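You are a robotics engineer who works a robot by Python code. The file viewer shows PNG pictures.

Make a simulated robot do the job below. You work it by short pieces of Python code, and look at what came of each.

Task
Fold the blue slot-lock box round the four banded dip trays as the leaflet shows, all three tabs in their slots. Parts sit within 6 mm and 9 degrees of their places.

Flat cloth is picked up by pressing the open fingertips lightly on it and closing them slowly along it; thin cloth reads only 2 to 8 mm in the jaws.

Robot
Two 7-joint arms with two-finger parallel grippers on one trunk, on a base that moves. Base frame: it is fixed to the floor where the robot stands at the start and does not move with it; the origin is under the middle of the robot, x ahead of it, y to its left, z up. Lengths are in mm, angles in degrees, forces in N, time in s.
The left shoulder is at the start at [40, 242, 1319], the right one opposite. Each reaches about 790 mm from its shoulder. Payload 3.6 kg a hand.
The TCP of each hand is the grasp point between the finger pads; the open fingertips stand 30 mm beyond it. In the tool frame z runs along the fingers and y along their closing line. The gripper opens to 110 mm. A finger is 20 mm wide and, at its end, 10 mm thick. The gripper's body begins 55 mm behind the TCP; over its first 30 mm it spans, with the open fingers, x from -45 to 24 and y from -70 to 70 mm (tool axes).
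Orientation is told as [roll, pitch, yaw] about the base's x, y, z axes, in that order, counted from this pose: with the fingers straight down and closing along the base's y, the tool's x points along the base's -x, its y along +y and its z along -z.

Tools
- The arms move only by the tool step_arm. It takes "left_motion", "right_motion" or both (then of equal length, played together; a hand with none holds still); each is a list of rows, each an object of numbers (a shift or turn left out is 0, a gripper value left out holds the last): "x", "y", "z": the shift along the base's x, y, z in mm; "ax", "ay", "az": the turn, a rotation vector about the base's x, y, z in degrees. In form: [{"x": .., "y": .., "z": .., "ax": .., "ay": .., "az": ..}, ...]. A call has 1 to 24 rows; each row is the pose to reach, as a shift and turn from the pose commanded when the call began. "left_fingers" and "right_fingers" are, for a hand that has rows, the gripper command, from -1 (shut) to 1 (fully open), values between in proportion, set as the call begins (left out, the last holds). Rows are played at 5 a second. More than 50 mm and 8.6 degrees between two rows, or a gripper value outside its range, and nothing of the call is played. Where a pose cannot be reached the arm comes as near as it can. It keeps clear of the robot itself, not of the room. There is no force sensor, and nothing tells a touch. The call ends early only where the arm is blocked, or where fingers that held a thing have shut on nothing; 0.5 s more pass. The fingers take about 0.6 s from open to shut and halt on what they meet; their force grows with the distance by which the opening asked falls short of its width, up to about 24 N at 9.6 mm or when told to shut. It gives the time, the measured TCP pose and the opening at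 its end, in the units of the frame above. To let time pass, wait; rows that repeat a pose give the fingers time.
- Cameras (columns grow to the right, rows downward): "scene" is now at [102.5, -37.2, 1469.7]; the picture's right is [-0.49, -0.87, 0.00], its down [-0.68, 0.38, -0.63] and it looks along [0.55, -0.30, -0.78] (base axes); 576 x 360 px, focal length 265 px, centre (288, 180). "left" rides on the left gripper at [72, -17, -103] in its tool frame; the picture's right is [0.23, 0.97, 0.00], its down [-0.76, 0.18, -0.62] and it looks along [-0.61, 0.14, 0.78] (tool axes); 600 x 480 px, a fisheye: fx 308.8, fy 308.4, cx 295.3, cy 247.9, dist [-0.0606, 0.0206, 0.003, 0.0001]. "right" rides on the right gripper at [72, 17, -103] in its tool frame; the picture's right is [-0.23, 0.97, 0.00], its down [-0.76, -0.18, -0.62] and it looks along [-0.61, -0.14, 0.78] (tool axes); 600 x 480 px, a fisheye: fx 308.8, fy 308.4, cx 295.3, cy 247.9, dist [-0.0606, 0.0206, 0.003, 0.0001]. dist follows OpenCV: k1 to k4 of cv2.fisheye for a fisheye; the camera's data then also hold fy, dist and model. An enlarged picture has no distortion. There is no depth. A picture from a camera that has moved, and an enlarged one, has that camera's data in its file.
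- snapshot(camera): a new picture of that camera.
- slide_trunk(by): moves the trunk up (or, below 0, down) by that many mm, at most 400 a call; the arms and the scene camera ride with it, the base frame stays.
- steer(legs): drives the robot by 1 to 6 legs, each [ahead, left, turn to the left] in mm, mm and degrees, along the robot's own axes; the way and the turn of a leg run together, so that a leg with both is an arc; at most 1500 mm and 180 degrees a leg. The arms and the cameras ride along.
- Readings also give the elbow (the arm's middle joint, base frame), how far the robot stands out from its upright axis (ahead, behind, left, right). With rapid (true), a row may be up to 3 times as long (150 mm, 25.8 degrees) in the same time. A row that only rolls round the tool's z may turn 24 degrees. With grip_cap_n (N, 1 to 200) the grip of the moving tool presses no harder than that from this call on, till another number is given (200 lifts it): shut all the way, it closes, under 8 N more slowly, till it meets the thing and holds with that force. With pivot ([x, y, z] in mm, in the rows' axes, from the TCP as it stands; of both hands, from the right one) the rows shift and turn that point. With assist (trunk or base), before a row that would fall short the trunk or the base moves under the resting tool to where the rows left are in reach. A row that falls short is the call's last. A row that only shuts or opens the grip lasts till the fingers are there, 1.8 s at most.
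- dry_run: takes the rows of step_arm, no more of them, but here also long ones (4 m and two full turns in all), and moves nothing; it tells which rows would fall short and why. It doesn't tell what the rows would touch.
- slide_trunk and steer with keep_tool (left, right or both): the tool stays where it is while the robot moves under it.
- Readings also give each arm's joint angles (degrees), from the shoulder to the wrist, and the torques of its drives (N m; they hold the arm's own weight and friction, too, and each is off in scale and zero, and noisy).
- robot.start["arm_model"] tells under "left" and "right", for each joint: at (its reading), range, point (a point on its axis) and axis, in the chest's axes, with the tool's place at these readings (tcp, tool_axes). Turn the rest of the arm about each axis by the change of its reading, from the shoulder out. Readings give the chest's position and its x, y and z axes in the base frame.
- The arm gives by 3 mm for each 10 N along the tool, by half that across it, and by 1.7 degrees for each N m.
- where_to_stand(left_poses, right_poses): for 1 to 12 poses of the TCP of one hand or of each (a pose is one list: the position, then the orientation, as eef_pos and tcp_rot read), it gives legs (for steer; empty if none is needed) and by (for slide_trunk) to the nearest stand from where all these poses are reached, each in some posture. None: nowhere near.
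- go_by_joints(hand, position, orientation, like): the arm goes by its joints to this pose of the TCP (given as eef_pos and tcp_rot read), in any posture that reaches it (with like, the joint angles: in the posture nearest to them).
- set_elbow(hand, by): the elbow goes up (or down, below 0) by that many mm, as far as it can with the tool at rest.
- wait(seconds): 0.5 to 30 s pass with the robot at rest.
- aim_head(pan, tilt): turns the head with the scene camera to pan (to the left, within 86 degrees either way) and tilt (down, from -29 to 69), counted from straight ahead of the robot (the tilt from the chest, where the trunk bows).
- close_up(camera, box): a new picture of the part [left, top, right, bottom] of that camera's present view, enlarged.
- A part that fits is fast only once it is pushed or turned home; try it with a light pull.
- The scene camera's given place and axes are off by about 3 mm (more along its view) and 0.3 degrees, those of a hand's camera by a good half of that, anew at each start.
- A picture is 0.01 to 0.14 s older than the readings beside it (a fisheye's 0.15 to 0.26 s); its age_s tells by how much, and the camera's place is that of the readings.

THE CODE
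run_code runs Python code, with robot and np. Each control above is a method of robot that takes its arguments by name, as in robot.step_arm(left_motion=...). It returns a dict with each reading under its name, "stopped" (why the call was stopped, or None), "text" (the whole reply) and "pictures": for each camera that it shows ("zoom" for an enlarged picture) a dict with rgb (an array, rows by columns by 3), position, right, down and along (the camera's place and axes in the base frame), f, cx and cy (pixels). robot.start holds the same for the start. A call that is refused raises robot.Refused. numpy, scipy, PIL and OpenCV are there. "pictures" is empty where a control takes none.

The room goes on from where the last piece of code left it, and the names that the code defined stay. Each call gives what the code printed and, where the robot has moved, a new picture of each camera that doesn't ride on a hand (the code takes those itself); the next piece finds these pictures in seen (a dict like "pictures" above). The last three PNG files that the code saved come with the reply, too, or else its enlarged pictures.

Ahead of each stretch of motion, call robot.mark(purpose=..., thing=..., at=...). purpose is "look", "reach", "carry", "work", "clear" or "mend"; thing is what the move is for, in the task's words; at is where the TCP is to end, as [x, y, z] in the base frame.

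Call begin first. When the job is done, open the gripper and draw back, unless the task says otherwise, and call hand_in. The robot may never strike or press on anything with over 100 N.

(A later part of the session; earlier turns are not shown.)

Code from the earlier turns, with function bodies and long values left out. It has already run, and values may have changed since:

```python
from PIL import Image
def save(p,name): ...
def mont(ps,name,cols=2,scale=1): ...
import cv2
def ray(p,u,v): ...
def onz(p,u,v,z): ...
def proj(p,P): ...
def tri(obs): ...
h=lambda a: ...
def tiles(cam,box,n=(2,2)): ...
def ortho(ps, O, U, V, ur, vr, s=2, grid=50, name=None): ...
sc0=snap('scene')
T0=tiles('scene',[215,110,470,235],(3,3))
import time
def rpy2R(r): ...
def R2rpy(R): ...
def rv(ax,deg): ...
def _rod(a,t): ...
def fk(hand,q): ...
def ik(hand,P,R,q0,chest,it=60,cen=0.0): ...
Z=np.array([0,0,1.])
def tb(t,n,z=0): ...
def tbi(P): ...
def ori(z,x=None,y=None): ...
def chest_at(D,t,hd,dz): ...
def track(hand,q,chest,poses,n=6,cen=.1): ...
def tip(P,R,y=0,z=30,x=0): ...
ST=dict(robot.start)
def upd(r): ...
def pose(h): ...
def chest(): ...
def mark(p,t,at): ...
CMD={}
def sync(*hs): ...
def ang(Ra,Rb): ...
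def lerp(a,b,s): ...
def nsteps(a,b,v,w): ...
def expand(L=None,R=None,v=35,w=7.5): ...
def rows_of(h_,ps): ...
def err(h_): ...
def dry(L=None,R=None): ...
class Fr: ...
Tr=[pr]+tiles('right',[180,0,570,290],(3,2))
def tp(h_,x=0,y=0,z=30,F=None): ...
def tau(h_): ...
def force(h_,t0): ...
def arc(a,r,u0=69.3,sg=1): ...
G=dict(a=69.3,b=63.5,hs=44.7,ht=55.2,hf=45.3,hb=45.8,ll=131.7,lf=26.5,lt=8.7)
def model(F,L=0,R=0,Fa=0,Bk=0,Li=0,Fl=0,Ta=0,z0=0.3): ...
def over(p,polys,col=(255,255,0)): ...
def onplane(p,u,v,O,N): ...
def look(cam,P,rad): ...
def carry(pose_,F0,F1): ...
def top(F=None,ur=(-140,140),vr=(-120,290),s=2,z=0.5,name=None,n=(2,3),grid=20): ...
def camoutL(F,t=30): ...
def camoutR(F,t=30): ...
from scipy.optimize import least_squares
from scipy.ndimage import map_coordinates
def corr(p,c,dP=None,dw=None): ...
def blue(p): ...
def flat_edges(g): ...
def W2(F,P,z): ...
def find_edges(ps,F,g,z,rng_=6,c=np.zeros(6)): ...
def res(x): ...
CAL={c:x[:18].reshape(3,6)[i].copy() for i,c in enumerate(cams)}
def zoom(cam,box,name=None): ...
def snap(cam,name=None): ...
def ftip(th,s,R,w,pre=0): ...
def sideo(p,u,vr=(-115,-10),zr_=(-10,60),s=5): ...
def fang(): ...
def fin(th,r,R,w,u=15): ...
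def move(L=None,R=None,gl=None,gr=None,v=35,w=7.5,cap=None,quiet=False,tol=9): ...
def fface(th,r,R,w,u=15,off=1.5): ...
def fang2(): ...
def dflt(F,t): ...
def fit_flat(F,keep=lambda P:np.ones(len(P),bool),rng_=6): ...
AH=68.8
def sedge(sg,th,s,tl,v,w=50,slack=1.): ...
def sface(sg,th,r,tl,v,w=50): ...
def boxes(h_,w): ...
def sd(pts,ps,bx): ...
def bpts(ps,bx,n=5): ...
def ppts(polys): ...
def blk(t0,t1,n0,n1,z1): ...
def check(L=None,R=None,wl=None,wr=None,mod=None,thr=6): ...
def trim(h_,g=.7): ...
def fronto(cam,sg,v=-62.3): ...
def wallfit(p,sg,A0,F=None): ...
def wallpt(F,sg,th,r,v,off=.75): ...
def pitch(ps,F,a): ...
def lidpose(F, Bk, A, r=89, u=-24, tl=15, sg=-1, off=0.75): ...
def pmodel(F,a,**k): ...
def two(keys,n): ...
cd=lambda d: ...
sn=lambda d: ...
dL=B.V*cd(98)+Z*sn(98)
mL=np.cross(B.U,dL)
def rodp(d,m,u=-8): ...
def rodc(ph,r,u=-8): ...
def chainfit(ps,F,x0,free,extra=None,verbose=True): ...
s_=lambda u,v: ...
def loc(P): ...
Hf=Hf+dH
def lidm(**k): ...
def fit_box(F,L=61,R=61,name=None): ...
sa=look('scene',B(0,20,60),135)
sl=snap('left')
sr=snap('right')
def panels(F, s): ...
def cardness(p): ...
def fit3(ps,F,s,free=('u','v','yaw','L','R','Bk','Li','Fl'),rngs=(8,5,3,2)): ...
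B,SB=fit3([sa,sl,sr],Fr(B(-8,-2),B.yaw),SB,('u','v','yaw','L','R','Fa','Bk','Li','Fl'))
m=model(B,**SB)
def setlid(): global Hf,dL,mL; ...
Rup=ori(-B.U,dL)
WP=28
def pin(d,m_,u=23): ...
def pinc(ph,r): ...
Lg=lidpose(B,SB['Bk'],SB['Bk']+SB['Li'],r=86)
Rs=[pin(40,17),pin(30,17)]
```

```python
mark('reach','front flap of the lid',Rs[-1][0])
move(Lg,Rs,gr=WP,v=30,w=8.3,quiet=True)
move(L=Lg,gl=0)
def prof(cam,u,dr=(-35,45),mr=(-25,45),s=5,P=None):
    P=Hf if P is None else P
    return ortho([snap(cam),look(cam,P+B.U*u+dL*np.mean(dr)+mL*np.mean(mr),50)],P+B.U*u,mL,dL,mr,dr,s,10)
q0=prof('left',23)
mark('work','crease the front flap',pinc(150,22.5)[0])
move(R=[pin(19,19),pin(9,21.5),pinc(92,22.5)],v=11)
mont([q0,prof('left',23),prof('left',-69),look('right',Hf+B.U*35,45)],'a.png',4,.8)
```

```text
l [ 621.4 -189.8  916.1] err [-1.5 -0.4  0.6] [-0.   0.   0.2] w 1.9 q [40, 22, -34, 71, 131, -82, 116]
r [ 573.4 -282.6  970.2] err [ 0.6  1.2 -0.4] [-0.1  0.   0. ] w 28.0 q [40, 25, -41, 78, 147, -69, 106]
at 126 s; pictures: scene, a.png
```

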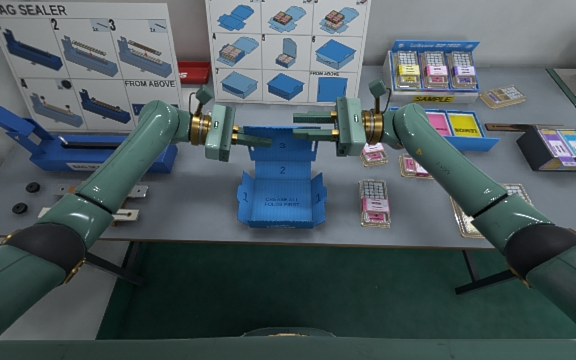

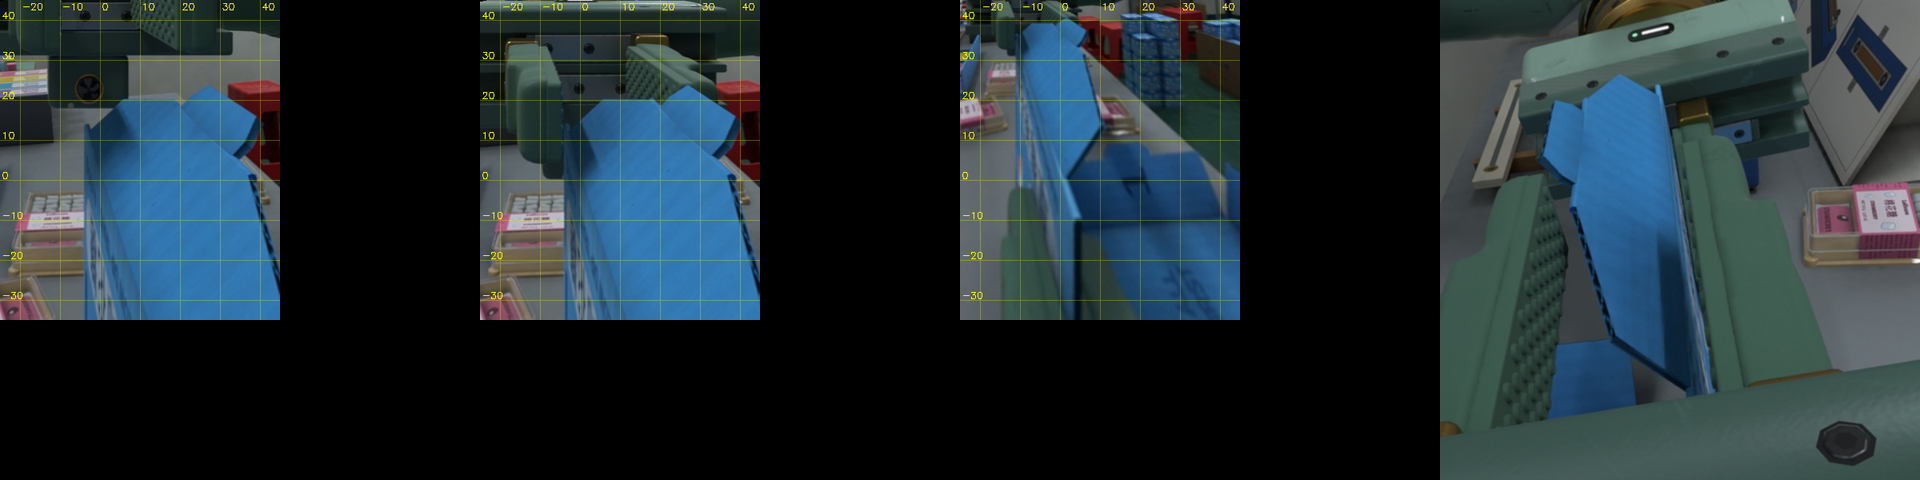

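```python
move(R=[pin(14,23),pin(26,21),pin(26,11),pin(20,11),pin(15,15.5),pin(9.5,19),pin(1.5,21),pinc(104,21)],v=13)
print(err('left'))
mont([prof('left',23),prof('left',-69),look('right',Hf+B.U*35,45)],'a.png',3,.8)
```

```text
r [ 573.8 -284.2  967.3] err [-1.   0.4  0.9] [ 0.1  0.1 -0.1] w 28.2 q [40, 25, -41, 77, 148, -70, 106]
(array([-1. , -0.2,  0.1]), array([0.2, 0. , 0. ]))
at 128 s; pictures: scene, a.png
```

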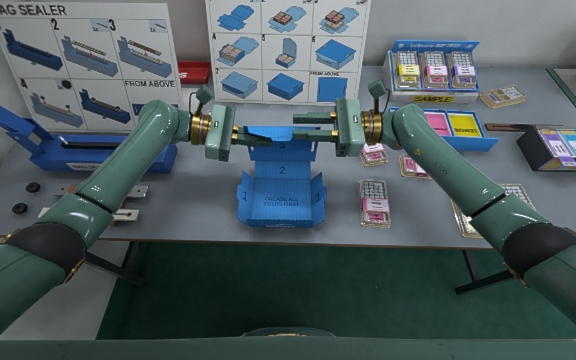

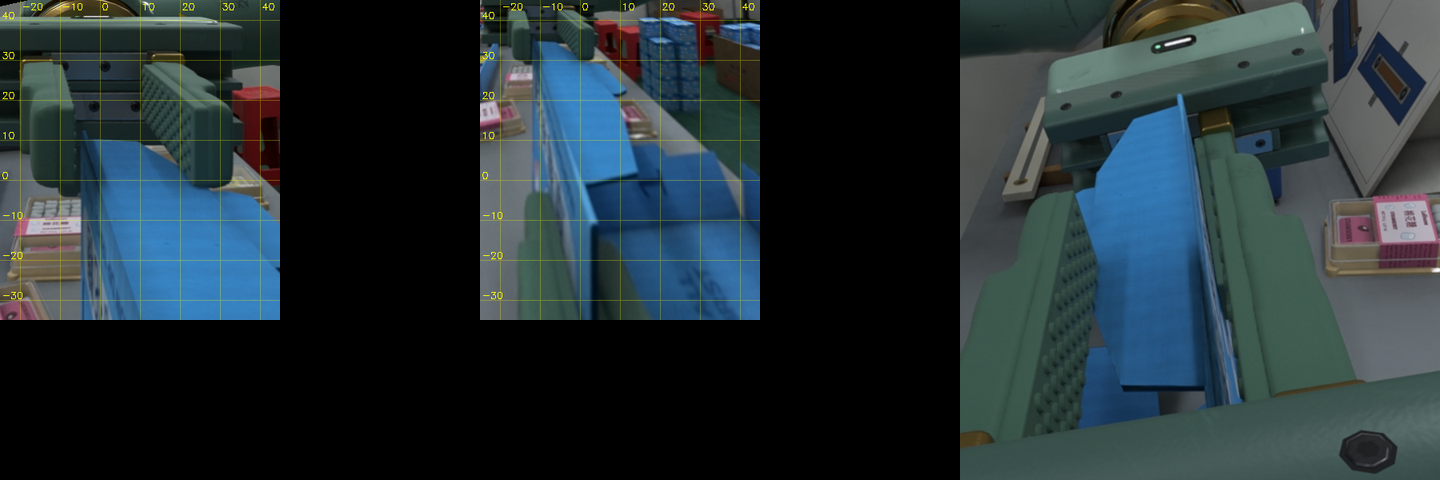

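```python
move(R=[pinc(120,21),pinc(136,21),pinc(149,21.5),pin(-19,13.5)],v=10);print(err('left'))
a1=look('right',Hf+B.U*35-dL*5,45)
move(R=[pin(-20.5,14)],gr=0,cap=200);print(err('left'))
a2=prof('left',-69)
move(R=[pin(-19,14),pinc(125,20),pinc(100,20),pin(14,19)],gr=WP,v=14)
mont([a1,a2,prof('left',-69),look('right',Hf+B.U*35,45)],'a.png',4,.8)
_,S2=fit3([look('scene',Hf,90),snap('left'),snap('right')],B,dict(SB,Fl=85),('Fl','Li','Bk'),(5,3,2))
```

```text
r [ 582.3 -287.3  951.5] err [-0.4  0.2 -0.2] [0.3 0.2 0.1] w 28.2 q [40, 21, -38, 72, 147, -75, 105]
(array([-1.2,  0. , -1.3]), array([ 0.4, -0.1,  0.3]))
r [ 581.7 -287.   947.9] err [-0.6  0.4 -2.3] [0.2 0.4 0.2] w 3.9 q [40, 21, -38, 71, 147, -75, 106]
(array([-0.3, -0.5,  0.5]), array([-0. ,  0. , -0.1]))
r [ 575.  -283.   983.9] err [-0.1  1.7 -0.3] [-0.   0.   0.2] w 28.0 q [40, 24, -38, 80, 145, -71, 110]
fit {'Fl': 8.0, 'Li': -1.5, 'Bk': 1.7} [62, 54, 9] 0.52 -> [ 6.5 96.1] -20.6 {'L': 58.7, 'R': 58.0, 'Fa': 86.5, 'Bk': 38.6, 'Li': 56.1, 'Fl': 93.0, 'Ta': 3.0}
at 131 s; pictures: scene, a.png
```

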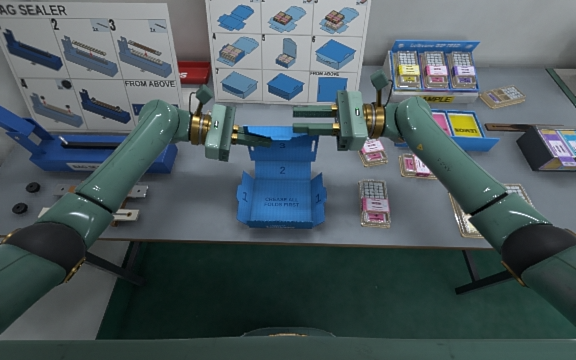

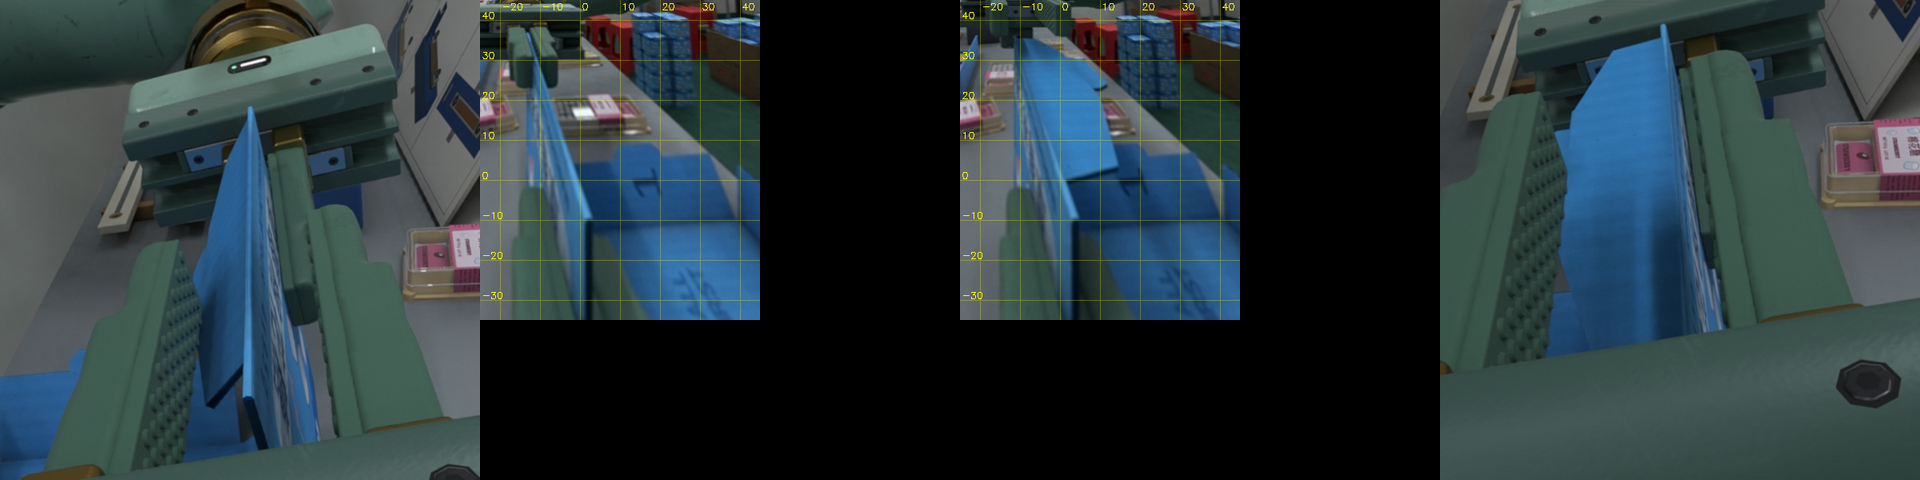

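```python
SB['Fl']=91;m=model(B,**SB)
def rax(d,m_,roll,u=25): return tip(Hf+dL*d+mL*m_+B.U*u,rv(B.U,roll)@Rup)
Rs=[rax(26,20,12),rax(17,37,48),rax(3,41,86),rax(.3,30,90),rax(.3,14.5,90)]
check(R=Rs,mod=m,thr=8)
mark('reach','front flap of the lid',Rs[-1][0])
```

```text
r.f--lid 4.5@1.00
at 131 s; pictures: none, as the robot has not moved
```

```python
move(R=Rs,v=16,w=8.3,quiet=True);move(R=Rs[-1],gr=0);print(err('left'))
Ht=Hf+mL*G['lf']+dL*(-.45)
Lup_=ori(B.U,dL);WL=56
def lpin(d,m_,u=-3,x=-10): return tip(Ht+dL*d+mL*m_+B.U*u,Lup_,x=x,y=WL/2)
print(Lup_[:,1]@mL)
Ls=[lpin(-45,8,-26),lpin(-24,15,-20),lpin(8,15,-6),lpin(8,4.5)]
check(L=Ls,wl=WL,mod=m,thr=8)
```

```text
r [ 567.6 -283.4  958.5] err [ 0.3  0.5 -1.3] [-0.2  0.3 -0.2] w 1.4 q [31, 13, -19, 78, 132, -87, 29]
(array([-0.7, -0.9,  1.4]), array([-0.4,  0.2, -0.3]))
1.0
l.f+-tab 6.3@0.62; l.body-sealer 7.7@0.23
at 135 s; pictures: scene
```

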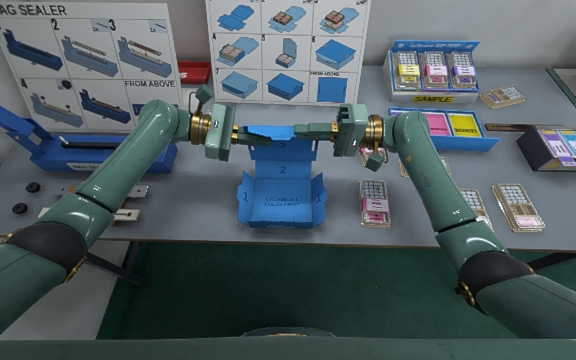

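```python
w0=lpin(-42,9,-24);w0=(w0[0]+dL*4,lerp(CMD['left'],w0,.4)[1])
Ls=[w0]+Ls[1:]
check(L=Ls,wl=WL,mod=m,thr=8)
mark('reach','front tab',Ls[-1][0])
move(L=CMD['left'],gl=WL,quiet=True);move(L=Ls,v=18)
def tabview():
    return [prof('right',-3,(-25,30),(-15,25),8,Ht),look('left',Ht-B.U*15+mL*5,22)]
print(np.round([(pose('left')[0]+pose('left')[1]@[-10,WL/2,30]-Ht)@a for a in (B.U,dL,mL)],1))
mont(tabview()+[prof('right',20.3,(-25,30),(-15,25),8,Ht),over(look('scene',Ht,35),m[9:])],'a.png',4,.75)
```

```text
l.f+-tab 6.3@0.58
l [ 606.  -206.8  977.4] err [-2.1 -1.6 -0.5] [-0.1 -0.2 -0.2] w 55.5 q [38, 19, -30, 75, 142, -82, 114]
[-0.8  7.6  6. ]
at 138 s; pictures: scene, a.png
```

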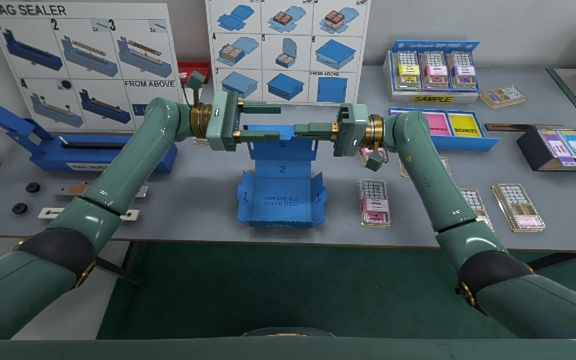

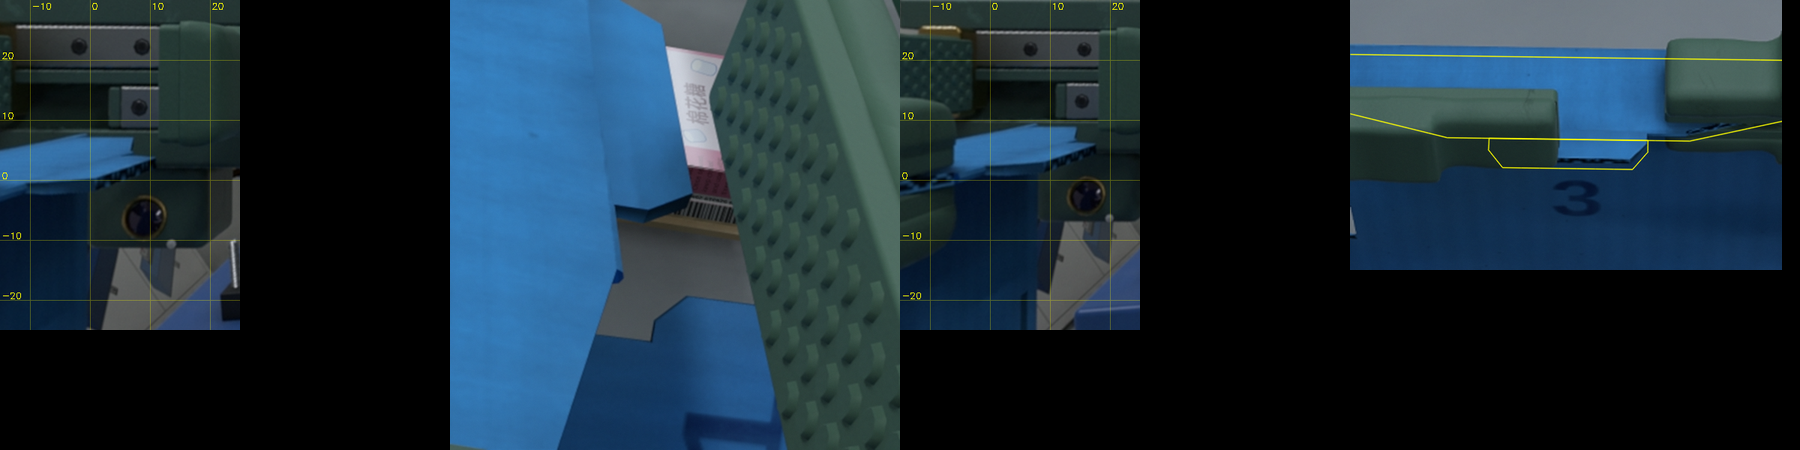

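```python
za=look('right',Ht+mL*6+dL*6,24);zb=look('left',Ht+mL*3,30);zc=look('scene',Ht+mL*3,20)
def dots(p,Ps,im=None):
    im=over(p,[]) if im is None else im
    for q in proj(p,Ps): cv2.circle(im,(int(round(q[0])),int(round(q[1]))),3,(255,0,0),1)
    return im
Pl_,Rl2=pose('left');Pp=[Pl_+Rl2@[x_,ST['left_gripper_width']/2,30] for x_ in(-10,10)]
mont([dots(z_,Pp,over(z_,m[10:])) for z_ in (za,zb,zc)],'a.png',3)
```

```text
at 138 s; pictures: a.png
```

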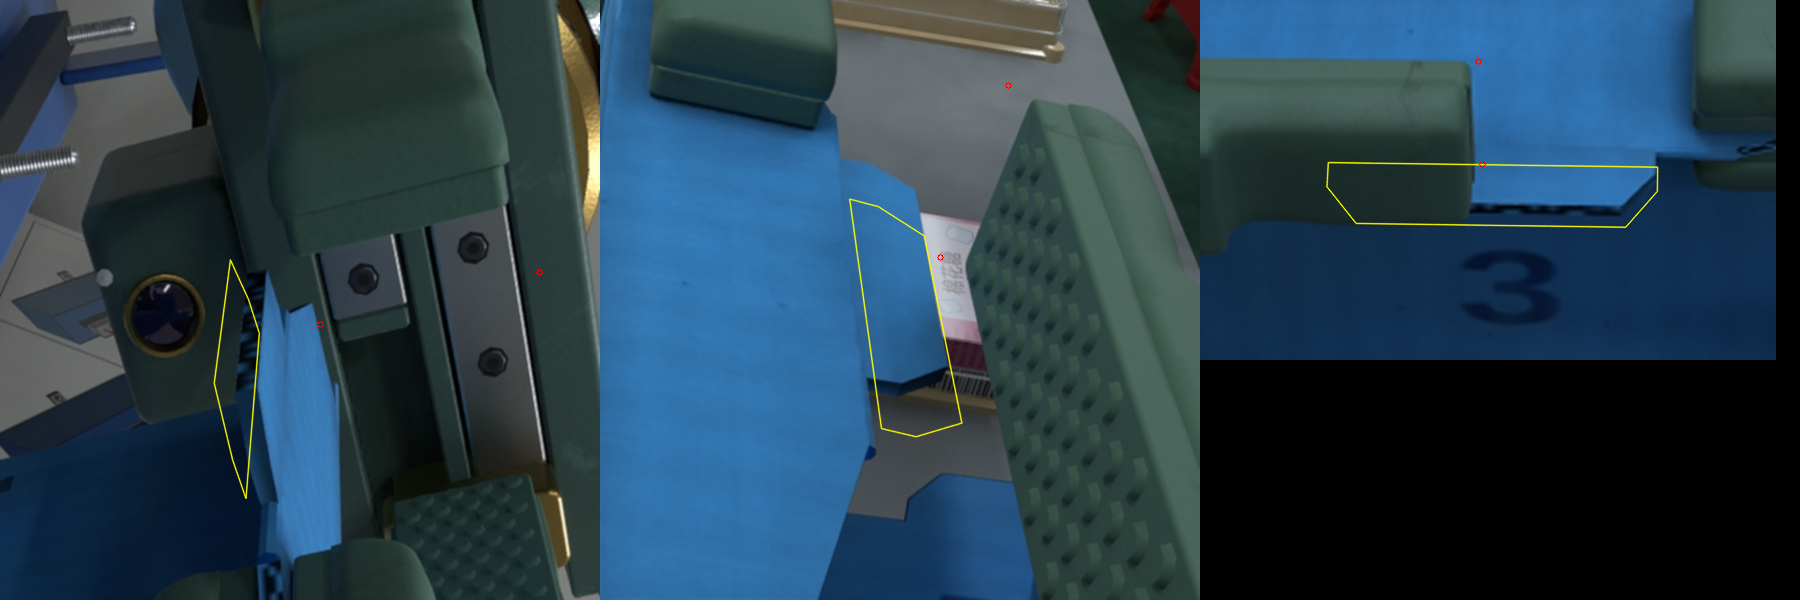

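```python
def loct(P): P=np.array(P)-Ht;return np.array([P@B.U,P@dL,P@mL]).round(1)
for nm,ob in [('pad lo',[(za,293,255),(zb,367,267)]),('pad hi',[(za,505,203),(zb,432,101)]),('pad hi3',[(za,505,203),(zb,432,101),(zc,270,84)]),('tab R tip',[(zb,316,188),(zc,420,206)]),('tab L tip',[(zb,347,365),(za,265,272)]),('tab R root',[(zb,241,158),(zc,456,153)]),('flap L corner',[(zb,268,446),(za,313,304)])]:
    X,e=tri(ob);print(nm,loct(X),e)
print(loct(pose('right')[0]+pose('right')[1]@[10,.7,30]),loct(tri([(zb,217,128),(zc,497,131)])[0]))
print(loct(za['position']),loct(zb['position']))
Pl_,Rl2=pose('left');save(dict(rgb=dots(snap('left'),[Pl_+Rl2@[x_,y_*ST['left_gripper_width']/2,30] for x_ in(-10,10) for y_ in (-1,1)])[120:330,150:450]),'a.png');Image.open('a.png').resize((900,630)).save('a.png')
```

```text
pad lo [-0.1  6.4 10.7] [1.6, 1.6]
pad hi [ 1.9 25.1 11.3] [1.7, 1.7]
pad hi3 [-1.8 26.4  9.7] [2.4, 1.4, 1.1]
tab R tip [16.7  3.8  7.2] [1.5, 1.5]
tab L tip [-12.3   2.7   7.3] [0.7, 0.7]
tab R root [20.8  3.4 -1.1] [1.5, 1.5]
flap L corner [-30.    5.1  -2.6] [1.1, 1.1]
[24.7  0.8 -2. ] [25.6  4.  -3.9]
[158.4  19.3  57.4] [-134.2   90.1  -37.9]
at 138 s; pictures: a.png
```

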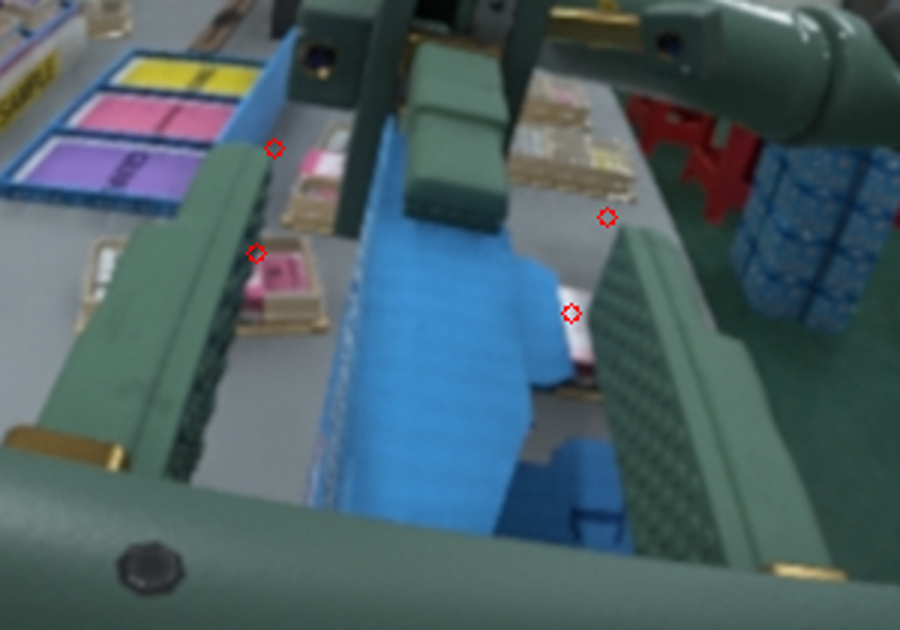

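```python
Ht0=Ht.copy();Ht=Ht0-mL*5+dL*3
mark('work','crease the front tab',lpin(-1.5,-6,x=10)[0])
move(L=[lpin(5.5,4.8),lpin(1.5,4.8),lpin(-3,4.2),lpin(-9,3.3),lpin(-16,3)],v=6)
def tv():
    return [look('right',Ht0+mL*2-dL*3,24),look('left',Ht0-B.U*8,26)]
print(err('right'));mont(tv(),'a.png',2,.8)
```

```text
l [ 614.7 -208.8  963.9] err [-1.  -0.7  6.4] [-0.8  0.8 -0.6] w 56.5 q [40, 17, -30, 69, 144, -85, 112]
(array([ 0.8, -1.4, -4.2]), array([-1.5,  0.2, -0.7]))
at 140 s; pictures: scene, a.png
```

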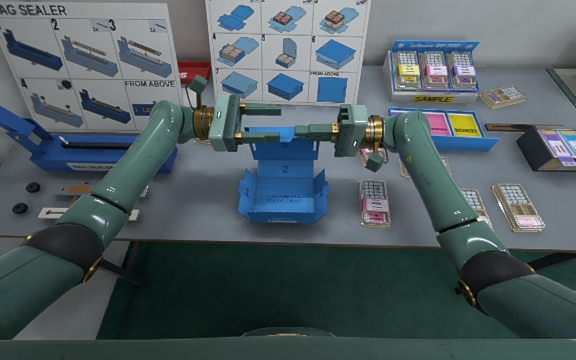

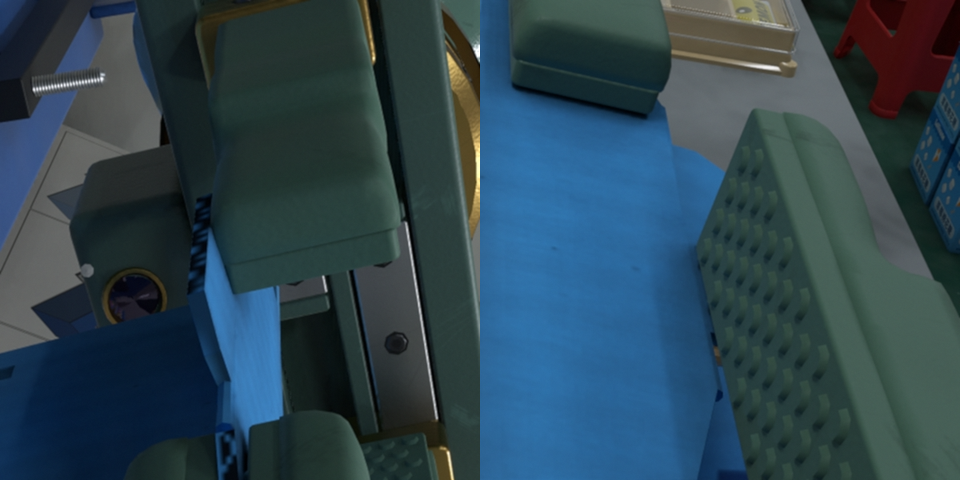

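```python
Ht=Ht+mL*3.0
move(L=[lpin(-5,.3),lpin(4,1.5),lpin(4,4.8)],v=10)
a=tv()
move(L=[lpin(0,4.8),lpin(-4,4.6)],v=5);print(err('right'))
mont(a+tv(),'a.png',4,.7)
```

```text
l [ 608.2 -206.8  976.8] err [-1.6 -1.  -0.2] [ 0.1 -0.2 -0.2] w 55.9 q [38, 18, -29, 75, 141, -83, 116]
l [ 609.  -207.4  970.1] err [-1.5 -1.3  1. ] [-0.1  0.  -0.3] w 55.8 q [38, 18, -29, 73, 141, -84, 114]
(array([ 0.1, -0.2,  0.1]), array([-0.2, -0. , -0.2]))
at 142 s; pictures: scene, a.png
```

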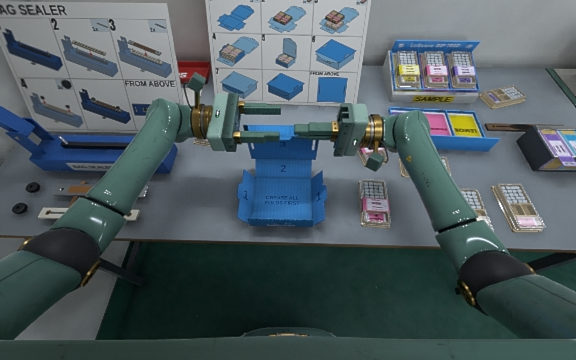

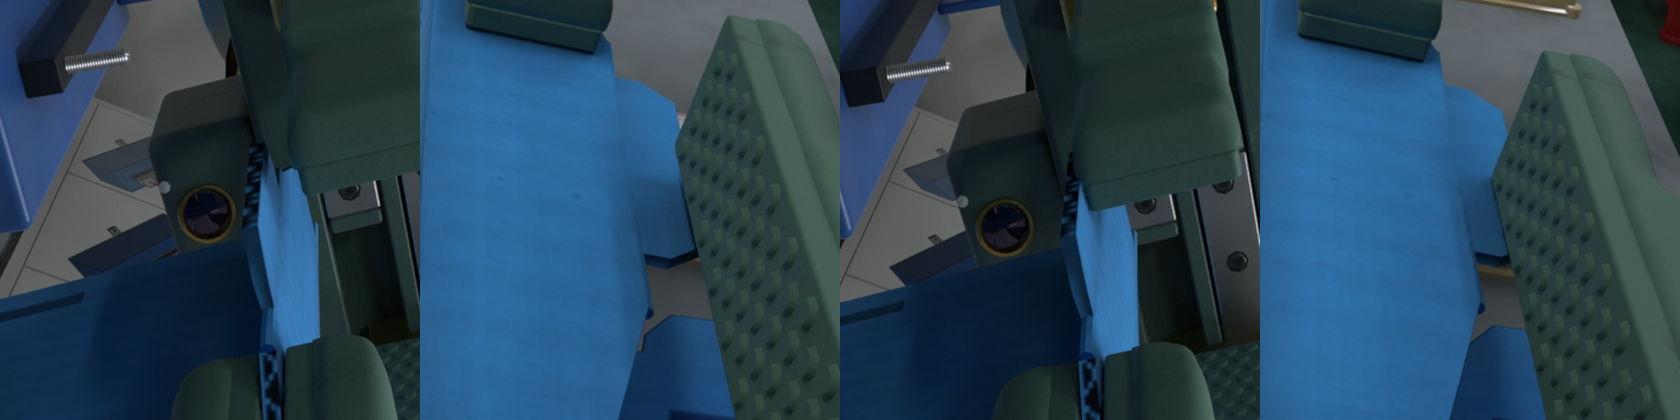

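```python
Ht=Ht-dL*2.3
move(L=[lpin(-5,4),lpin(-8,3)],v=5);print(err('right'))
mont(tv(),'a.png',2,.7)
```

```text
l [ 610.9 -207.9  965.8] err [-1.6 -1.   2.9] [-0.3  0.3 -0.2] w 55.9 q [39, 17, -29, 71, 142, -84, 114]
(array([ 1.7, -0.3,  0.6]), array([-0.7,  0.1, -0.4]))
at 144 s; pictures: scene, a.png
```

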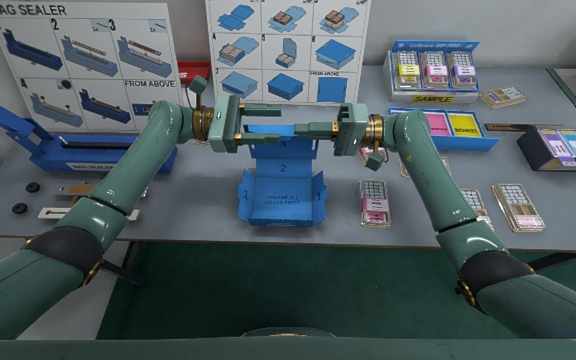

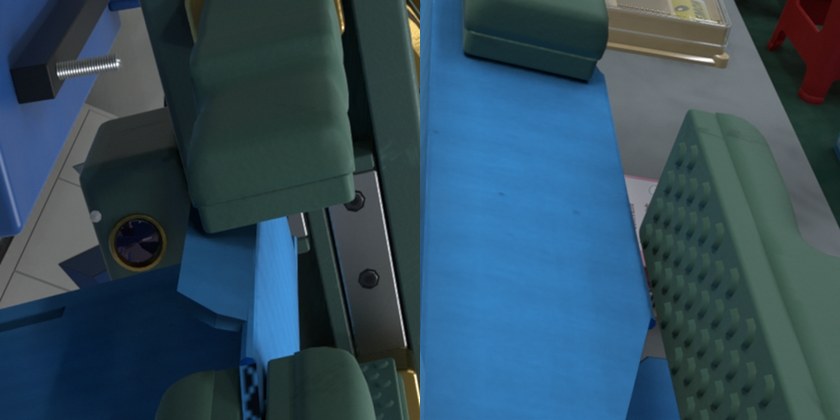

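```python
Ht=Ht+mL*2.2
move(L=[lpin(-8,3.3),lpin(-17,3.5),lpin(-24.5,3.2)],v=7);print(err('right'))
mont(tv(),'a.png',2,.7)
```

```text
l [ 611.3 -206.7  946.5] err [-0.2 -0.2  0.2] [-0.  -0.2 -0.2] w 55.9 q [38, 16, -29, 68, 142, -86, 111]
(array([ 1.1, -0. ,  0.4]), array([-0.1, -0.1, -0.3]))
at 145 s; pictures: scene, a.png
```

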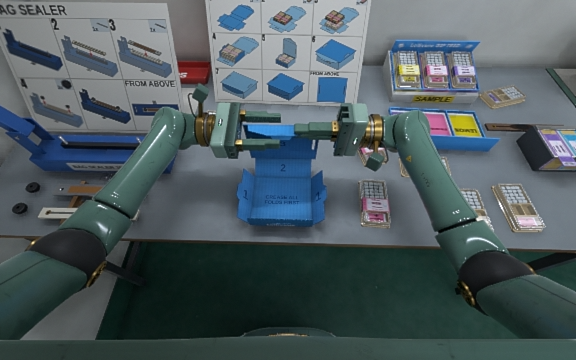

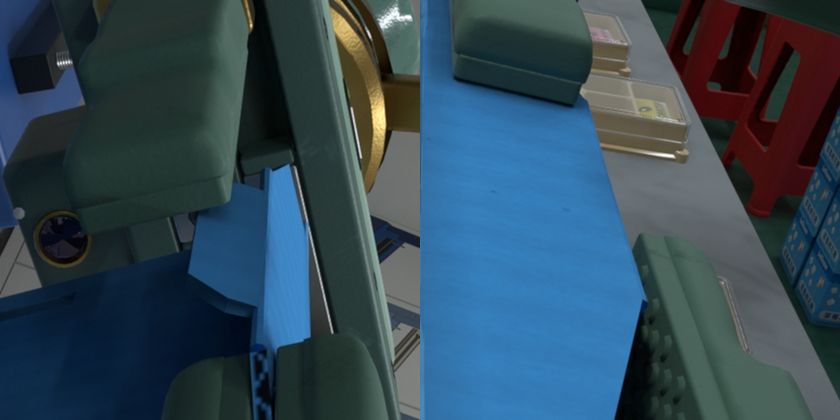

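```python
move(L=[lpin(d_,m_,x=10) for d_,m_ in [(-6.3,1.5),(-6.3,-2.5),(-5.5,-5.8)]],v=6);print(err('right'))
a=tv()[0]
mont([a,snap('right')],'a.png',2,.7)
```

```text
l [ 618.7 -209.7  947.1] err [-1.2 -0.   1.1] [ 0.1 -0.  -0.1] w 56.1 q [40, 15, -29, 65, 143, -87, 110]
(array([ 1.5, -0.5,  1.8]), array([-0. , -0.1, -0.5]))
at 146 s; pictures: scene, a.png
```

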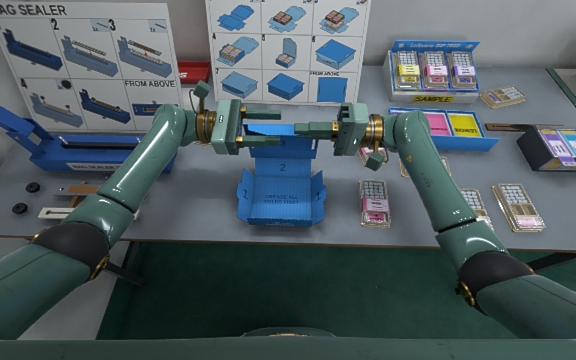

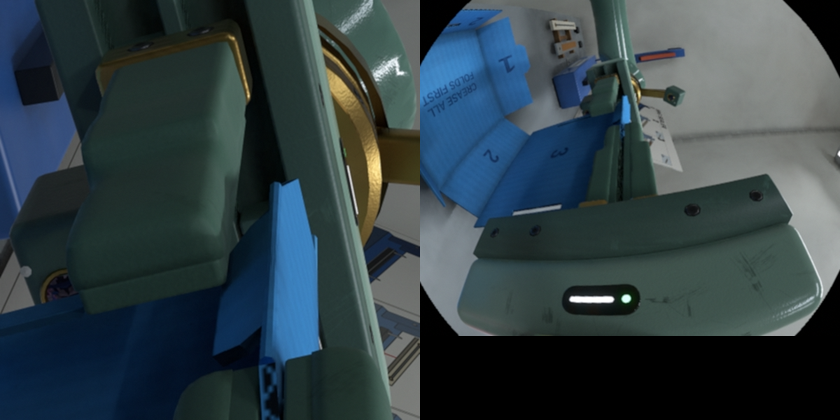

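```python
move(L=[lpin(d_,m_,x=10) for d_,m_ in [(-3.5,-7.3),(-.5,-7.8),(1.8,-7.8)]],v=5);print(err('right'))
a=tv()[0]
move(L=[lpin(d_,m_,x=10) for d_,m_ in [(-5,-6),(-9,0),(-12,9)]],v=9);print(err('right'))
mont([a,tv()[0],prof('right',20.3,(-18,10),(-15,15),14,Ht0)],'a.png',3,.7)
```

```text
l [ 620.9 -210.6  951.5] err [-0.4 -0.4 -1.9] [ 0.1 -0.4  0. ] w 55.5 q [40, 16, -29, 66, 142, -86, 111]
(array([0.8, 0.4, 1.6]), array([ 0.3, -0. , -0.1]))
l [ 606.9 -205.5  937.8] err [ 0.3 -0.9 -0.6] [ 0.1 -0.1 -0.1] w 55.5 q [37, 16, -29, 69, 142, -85, 110]
(array([1.5, 0.4, 0.9]), array([-0.1,  0. , -0.1]))
at 148 s; pictures: scene, a.png
```

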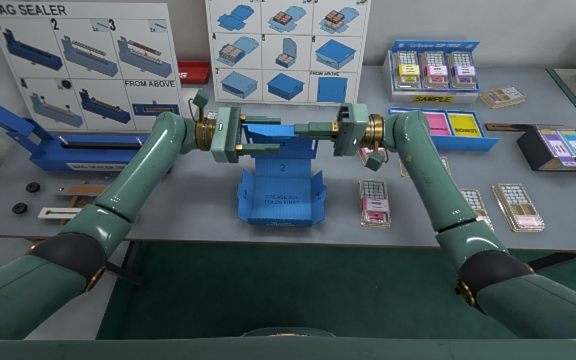

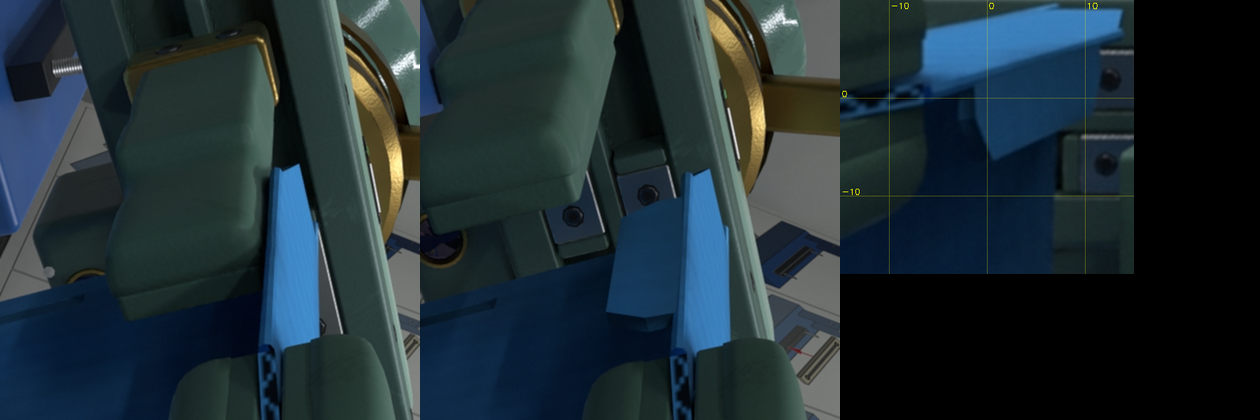

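```python
SB['Ta']=90
T0c=[corr(p,CAL['scene']) for p in [sc0]+T0];Trc=[corr(p,CAL['right']) for p in Tr]
FA=Fr([445,-405,800],-24)
cur=[look('scene',FA(0,0,10),70)]
mont([ortho(T,FA(0,0,z),FA.U,FA.V,(-45,45),(-70,70),4,10) for T,z in ((T0c,2),(T0c,21),(Trc,21),(cur,21))],'a.png',4)
```

```text
at 148 s; pictures: a.png
```

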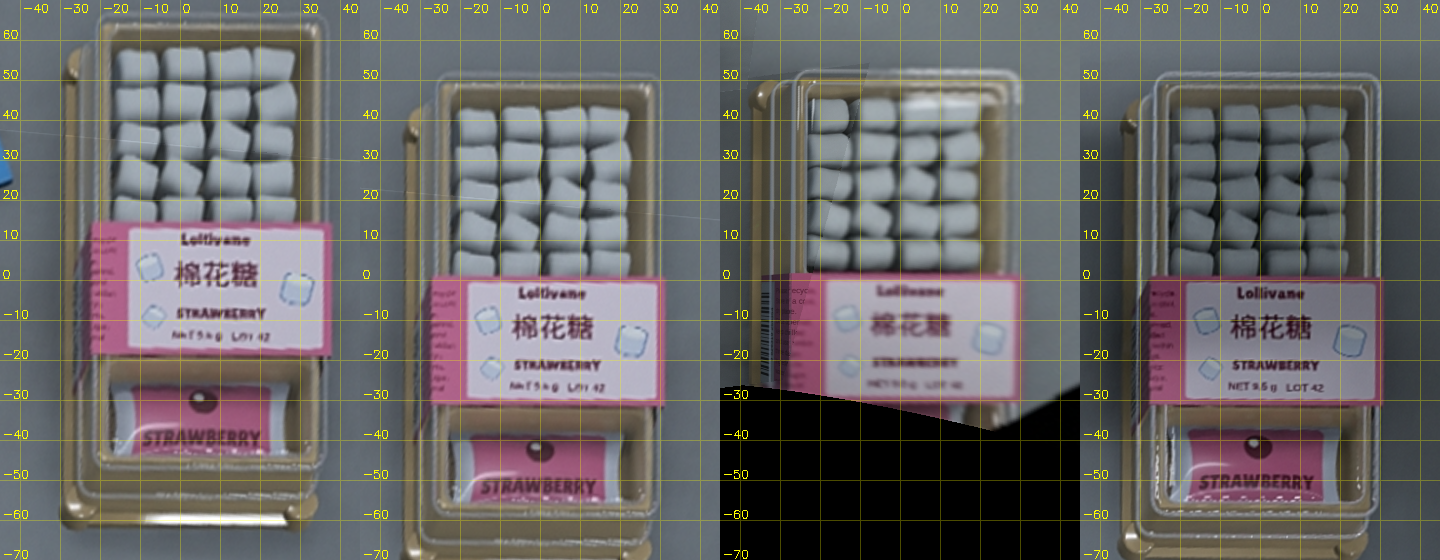

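```python
ps=snap('scene');d1=onz(ps,217.5,112,820);d2=onz(ps,202,145,802);FD=Fr((d1+d2)/2*[1,1,0]+Z*800,np.degrees(np.arctan2(*(d1-d2)[[1,0]])));print(FD.O,FD.yaw,np.linalg.norm((d1-d2)[:2]))
FA=Fr(FA(2,-3),-24);FB=Fr([596,-476,800],-7);FC=Fr([489,-579,800],-114)
def tray(F,z=0): return [[F(u,v,z+20.7) for u,v in [(-28,-55.3),(28,-55.3),(28,55.3),(-28,55.3)]],[F(u,v,z+21) for u,v in [(-29.2,-28),(29.2,-28),(29.2,4),(-29.2,4)]],[F(u,v,z+1.5) for u,v in [(-32,-59.5),(32,-59.5),(32,59.5),(-32,59.5)]]]
def tview(T,F,z=21,s=3.5): return ortho(T,F(0,0,z),F.U,F.V,(-45,45),(-70,70),s,10)
mont([tview(T0c,FB),tview(T0c,FC)],'a.png',2)
def tgrip(F,z=0,tl=15,v=15): return tip(F(0,v,z+11),rv(F.U,tl)@ori(-Z,-F.V))
Lo=(CMD['left'][0]-B.U*88,CMD['left'][1]);Ro=(CMD['right'][0]+B.U*65,CMD['right'][1])
LD=tgrip(FD,55,20);RB=tgrip(FB,55,15)
m=model(B,**SB)
check([Lo,LD],[Ro,RB],wl=76,wr=24,mod=m,thr=9)
print(dry([Lo,LD,tgrip(FD,0,20)],[Ro,RB,tgrip(FB,0,15),tgrip(FC,60,8),tgrip(FC,0,8)]))
```

```text
[796.51925707 -91.45311772 800.        ] -35.66311319359533 110.44320181202066
r.f--lid 4.5@0.26
every row is in reach
at 148 s; pictures: scene, a.png
```

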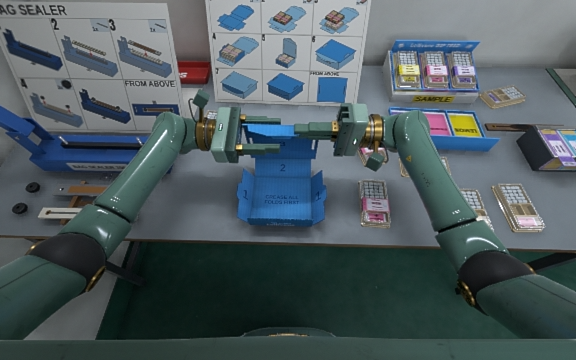

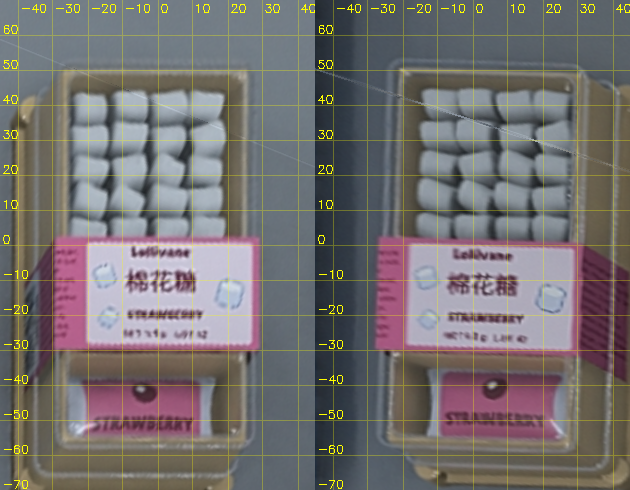

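```python
def feat(im):
    g=cv2.GaussianBlur(im.astype(np.float32),(0,0),1.5);g=np.log(g+15);return np.dstack([g[...,1]-cv2.GaussianBlur(g[...,1],(0,0),8),g[...,0]-g[...,1]])
TPL=feat(ortho(cur,FA(0,0,21),FA.U,FA.V,(-30,30),(-57,57),3,0));MK=np.ones(TPL.shape[:2],np.float32);MK[21:155,21:-21]=0;MK[260:-21,21:-21]=0
def find_tray(T,F,z=21,rg=12,ra=6):
    for rg_,das in ((rg,np.arange(-ra,ra+.1,1.5)),(3,np.arange(-1.25,1.3,.25))):
        best=[]
        for da in das:
            F2=Fr(F.O,F.yaw+da);im=feat(ortho(T,F2(0,0,z),F2.U,F2.V,(-30-rg_,30+rg_),(-57-rg_,57+rg_),3,0))
            c=np.nan_to_num(cv2.matchTemplate(im,TPL,cv2.TM_CCOEFF_NORMED,mask=np.dstack([MK,MK])),posinf=0,neginf=0);j,i=np.unravel_index(c.argmax(),c.shape);best.append((float(c.max()),da,i/3-rg_,rg_-j/3))
        c,da,du,dv=max(best);F2=Fr(F.O,F.yaw+da);F=Fr(F2(du,dv),F2.yaw)
    F.c=round(c,2);return F
FB=find_tray(T0c,FB);FC=find_tray(T0c,FC);print(FB.O,FB.yaw,FB.c,FC.O,FC.yaw,FC.c)
LD=tgrip(FD,50,20);RB=tgrip(FB,50,15)
mark('clear','creased box',Ro[0])
move(R=CMD['right'],gr=24,quiet=True)
move(Lo,Ro,v=30,quiet=True)
mark('reach','banded dip trays',LD[0])
move(LD,RB,gl=78,gr=78,v=40,w=8.3)
sa=look('scene',B(0,20,60),135)
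B,SB=fit3([sa],B,SB,('u','v','yaw','L','R','Bk','Li'),(5,3,2))
sl=[snap('left'),look('left',FD(0,-10,21),70)];sr=[snap('right'),look('right',FB(0,-10,21),70)]
FD=find_tray(sl,FD,rg=20,ra=9);F2=find_tray(sr,FB);print(FD.O,FD.yaw,FD.c,F2.O,F2.yaw,F2.c)
mont([over(sa,model(B,**SB)),over(sl[0],tray(FD)),tview(sl,FD),tview(sr,FB)],'a.png',4,.75)
```

```text
[ 594.34575641 -475.79688443  800.        ] -6.75 0.9 [ 487.38629159 -575.55901328  800.        ] -116.5 0.83
l [798.7 -94.6 891. ] err [-1.7 -0.4  1.8] [ 0.2 -0.   0. ] w 77.9 q [64, 22, -51, 60, 73, -88, 36]
r [ 603.  -477.2  890.4] err [ 1.5 -0.6  0.4] [-0.  -0.2  0.2] w 78.3 q [56, 26, -46, 77, 76, -104, 52]
fit {'u': -0.4, 'v': 5.2, 'yaw': -0.3, 'L': 0.6, 'R': -0.0, 'Bk': 0.3, 'Li': 0.1} [201] 0.17 -> [  6.1 101.3] -21.0 {'L': 59.3, 'R': 58.0, 'Fa': 86.5, 'Bk': 37.2, 'Li': 57.7, 'Fl': 91.0, 'Ta': 90.0}
[799.65681489 -93.35053053 800.        ] -31.16311319359533 0.89 [ 595.10375008 -477.90055874  800.        ] -6.5 0.88
at 155 s; pictures: scene, a.png
```

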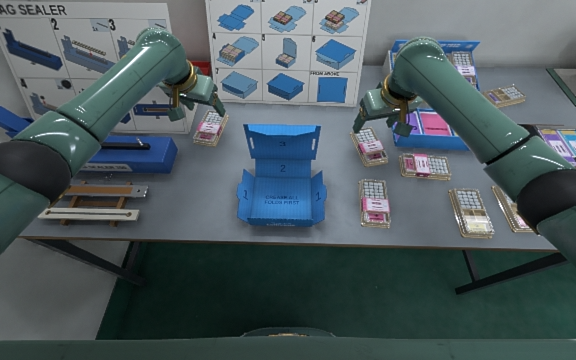

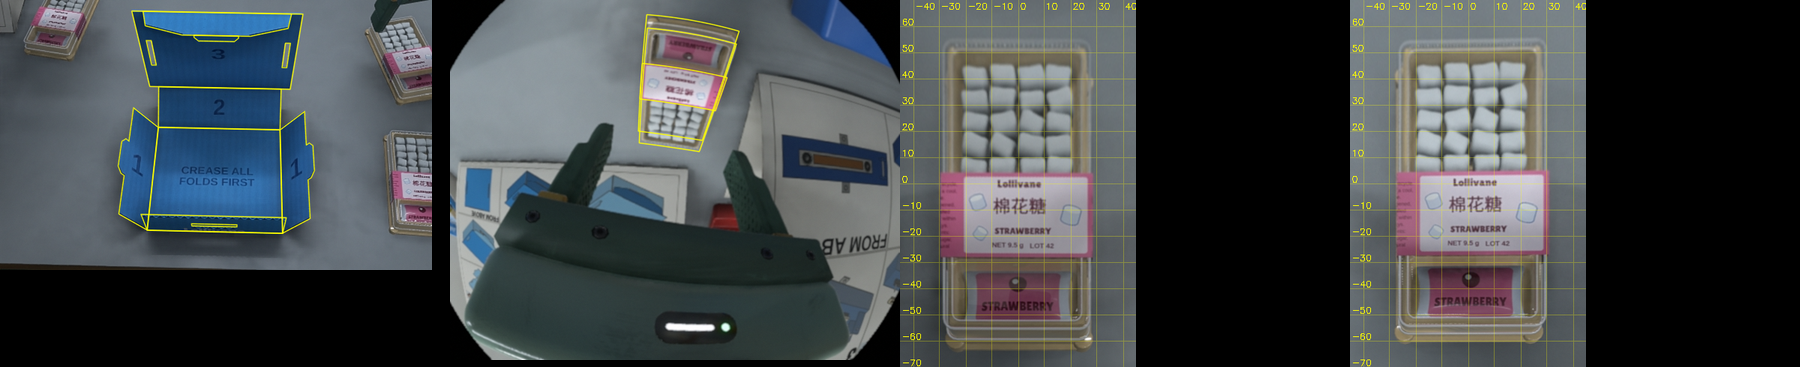

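```python
FB=Fr((FB.O+F2.O)/2,-6.6)
CMD['left']=(CMD['left'][0]+[-1,-.5,.7],CMD['left'][1]);CMD['right']=(CMD['right'][0]+[.9,0,.3],CMD['right'][1])
GL=tgrip(FD,0,20);GR=tgrip(FB,0,15)
mark('reach','banded dip trays',GL[0])
move([tgrip(FD,22,20),GL],[tgrip(FB,22,15),GR],v=15)
move(GL,GR,gl=0,gr=0,cap=11)
def held(h_,Fg,Gp):
    # tray pose in the tool frame, from the hand camera
    P,R=pose(h_);T=[snap(h_),look(h_,Fg(0,-15,21),65)];F=find_tray(T,Fg,rg=6,ra=3)
    print(h_,Fg.inv(F.O).round(1),round(F.yaw-Fg.yaw,2),F.c);return F,(P,R),T
hl=held('left',FD,GL);hr=held('right',FB,GR)
mont([over(hl[2][0],tray(hl[0])),over(hr[2][0],tray(hr[0]))],'a.png',2,.8)
```

```text
{'left': (array([ 1.5, -1.1, 11.2]), array([-1.5, -0.1, -0.4])), 'right': (array([-1.9,  1.5, -1. ]), array([-0. , -0.2,  0.1]))}
Traceback (most recent call last):
  File "code79", line 5, in <module>
    move([tgrip(FD,22,20),GL],[tgrip(FB,22,15),GR],v=15)
    ~~~~^^^^^^^^^^^^^^^^^^^^^^^^^^^^^^^^^^^^^^^^^^^^^^^^
  File "code33", line 20, in move
    print({k:err(k) for k in E});raise RuntimeError('stopped/short: sync needed')
                                 ^^^^^^^^^^^^^^^^^^^^^^^^^^^^^^^^^^^^^^^^^^^^^^^^
RuntimeError: stopped/short: sync needed
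at 156 s; pictures: scene
```

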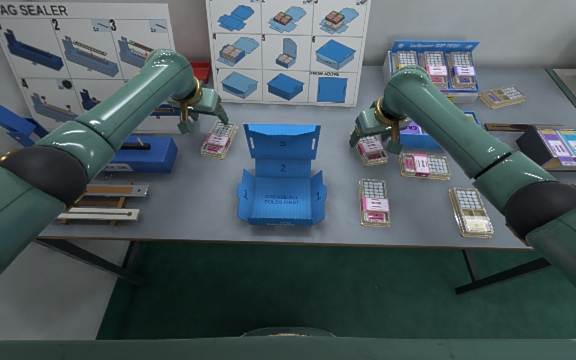

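```python
print(tau('left'),ST['left_gripper_width'],tp('left',0,39,F=FD),tp('left',0,-39,F=FD),ST['left_elbow'])
sl=snap('left');sa=look('scene',FD(-10,0,30),110)
mont([over(sl,tray(FD)),over(sa,tray(FD))],'a.png',2,1.2)
```

```text
[ 2.85 -0.76 -1.06 -1.1  -0.41 -0.19 -0.22] 77.5 [-38.2  17.6  21.6] [39.8 17.  23.2] [523.0, 116.4, 1060.1]
at 156 s; pictures: a.png
```

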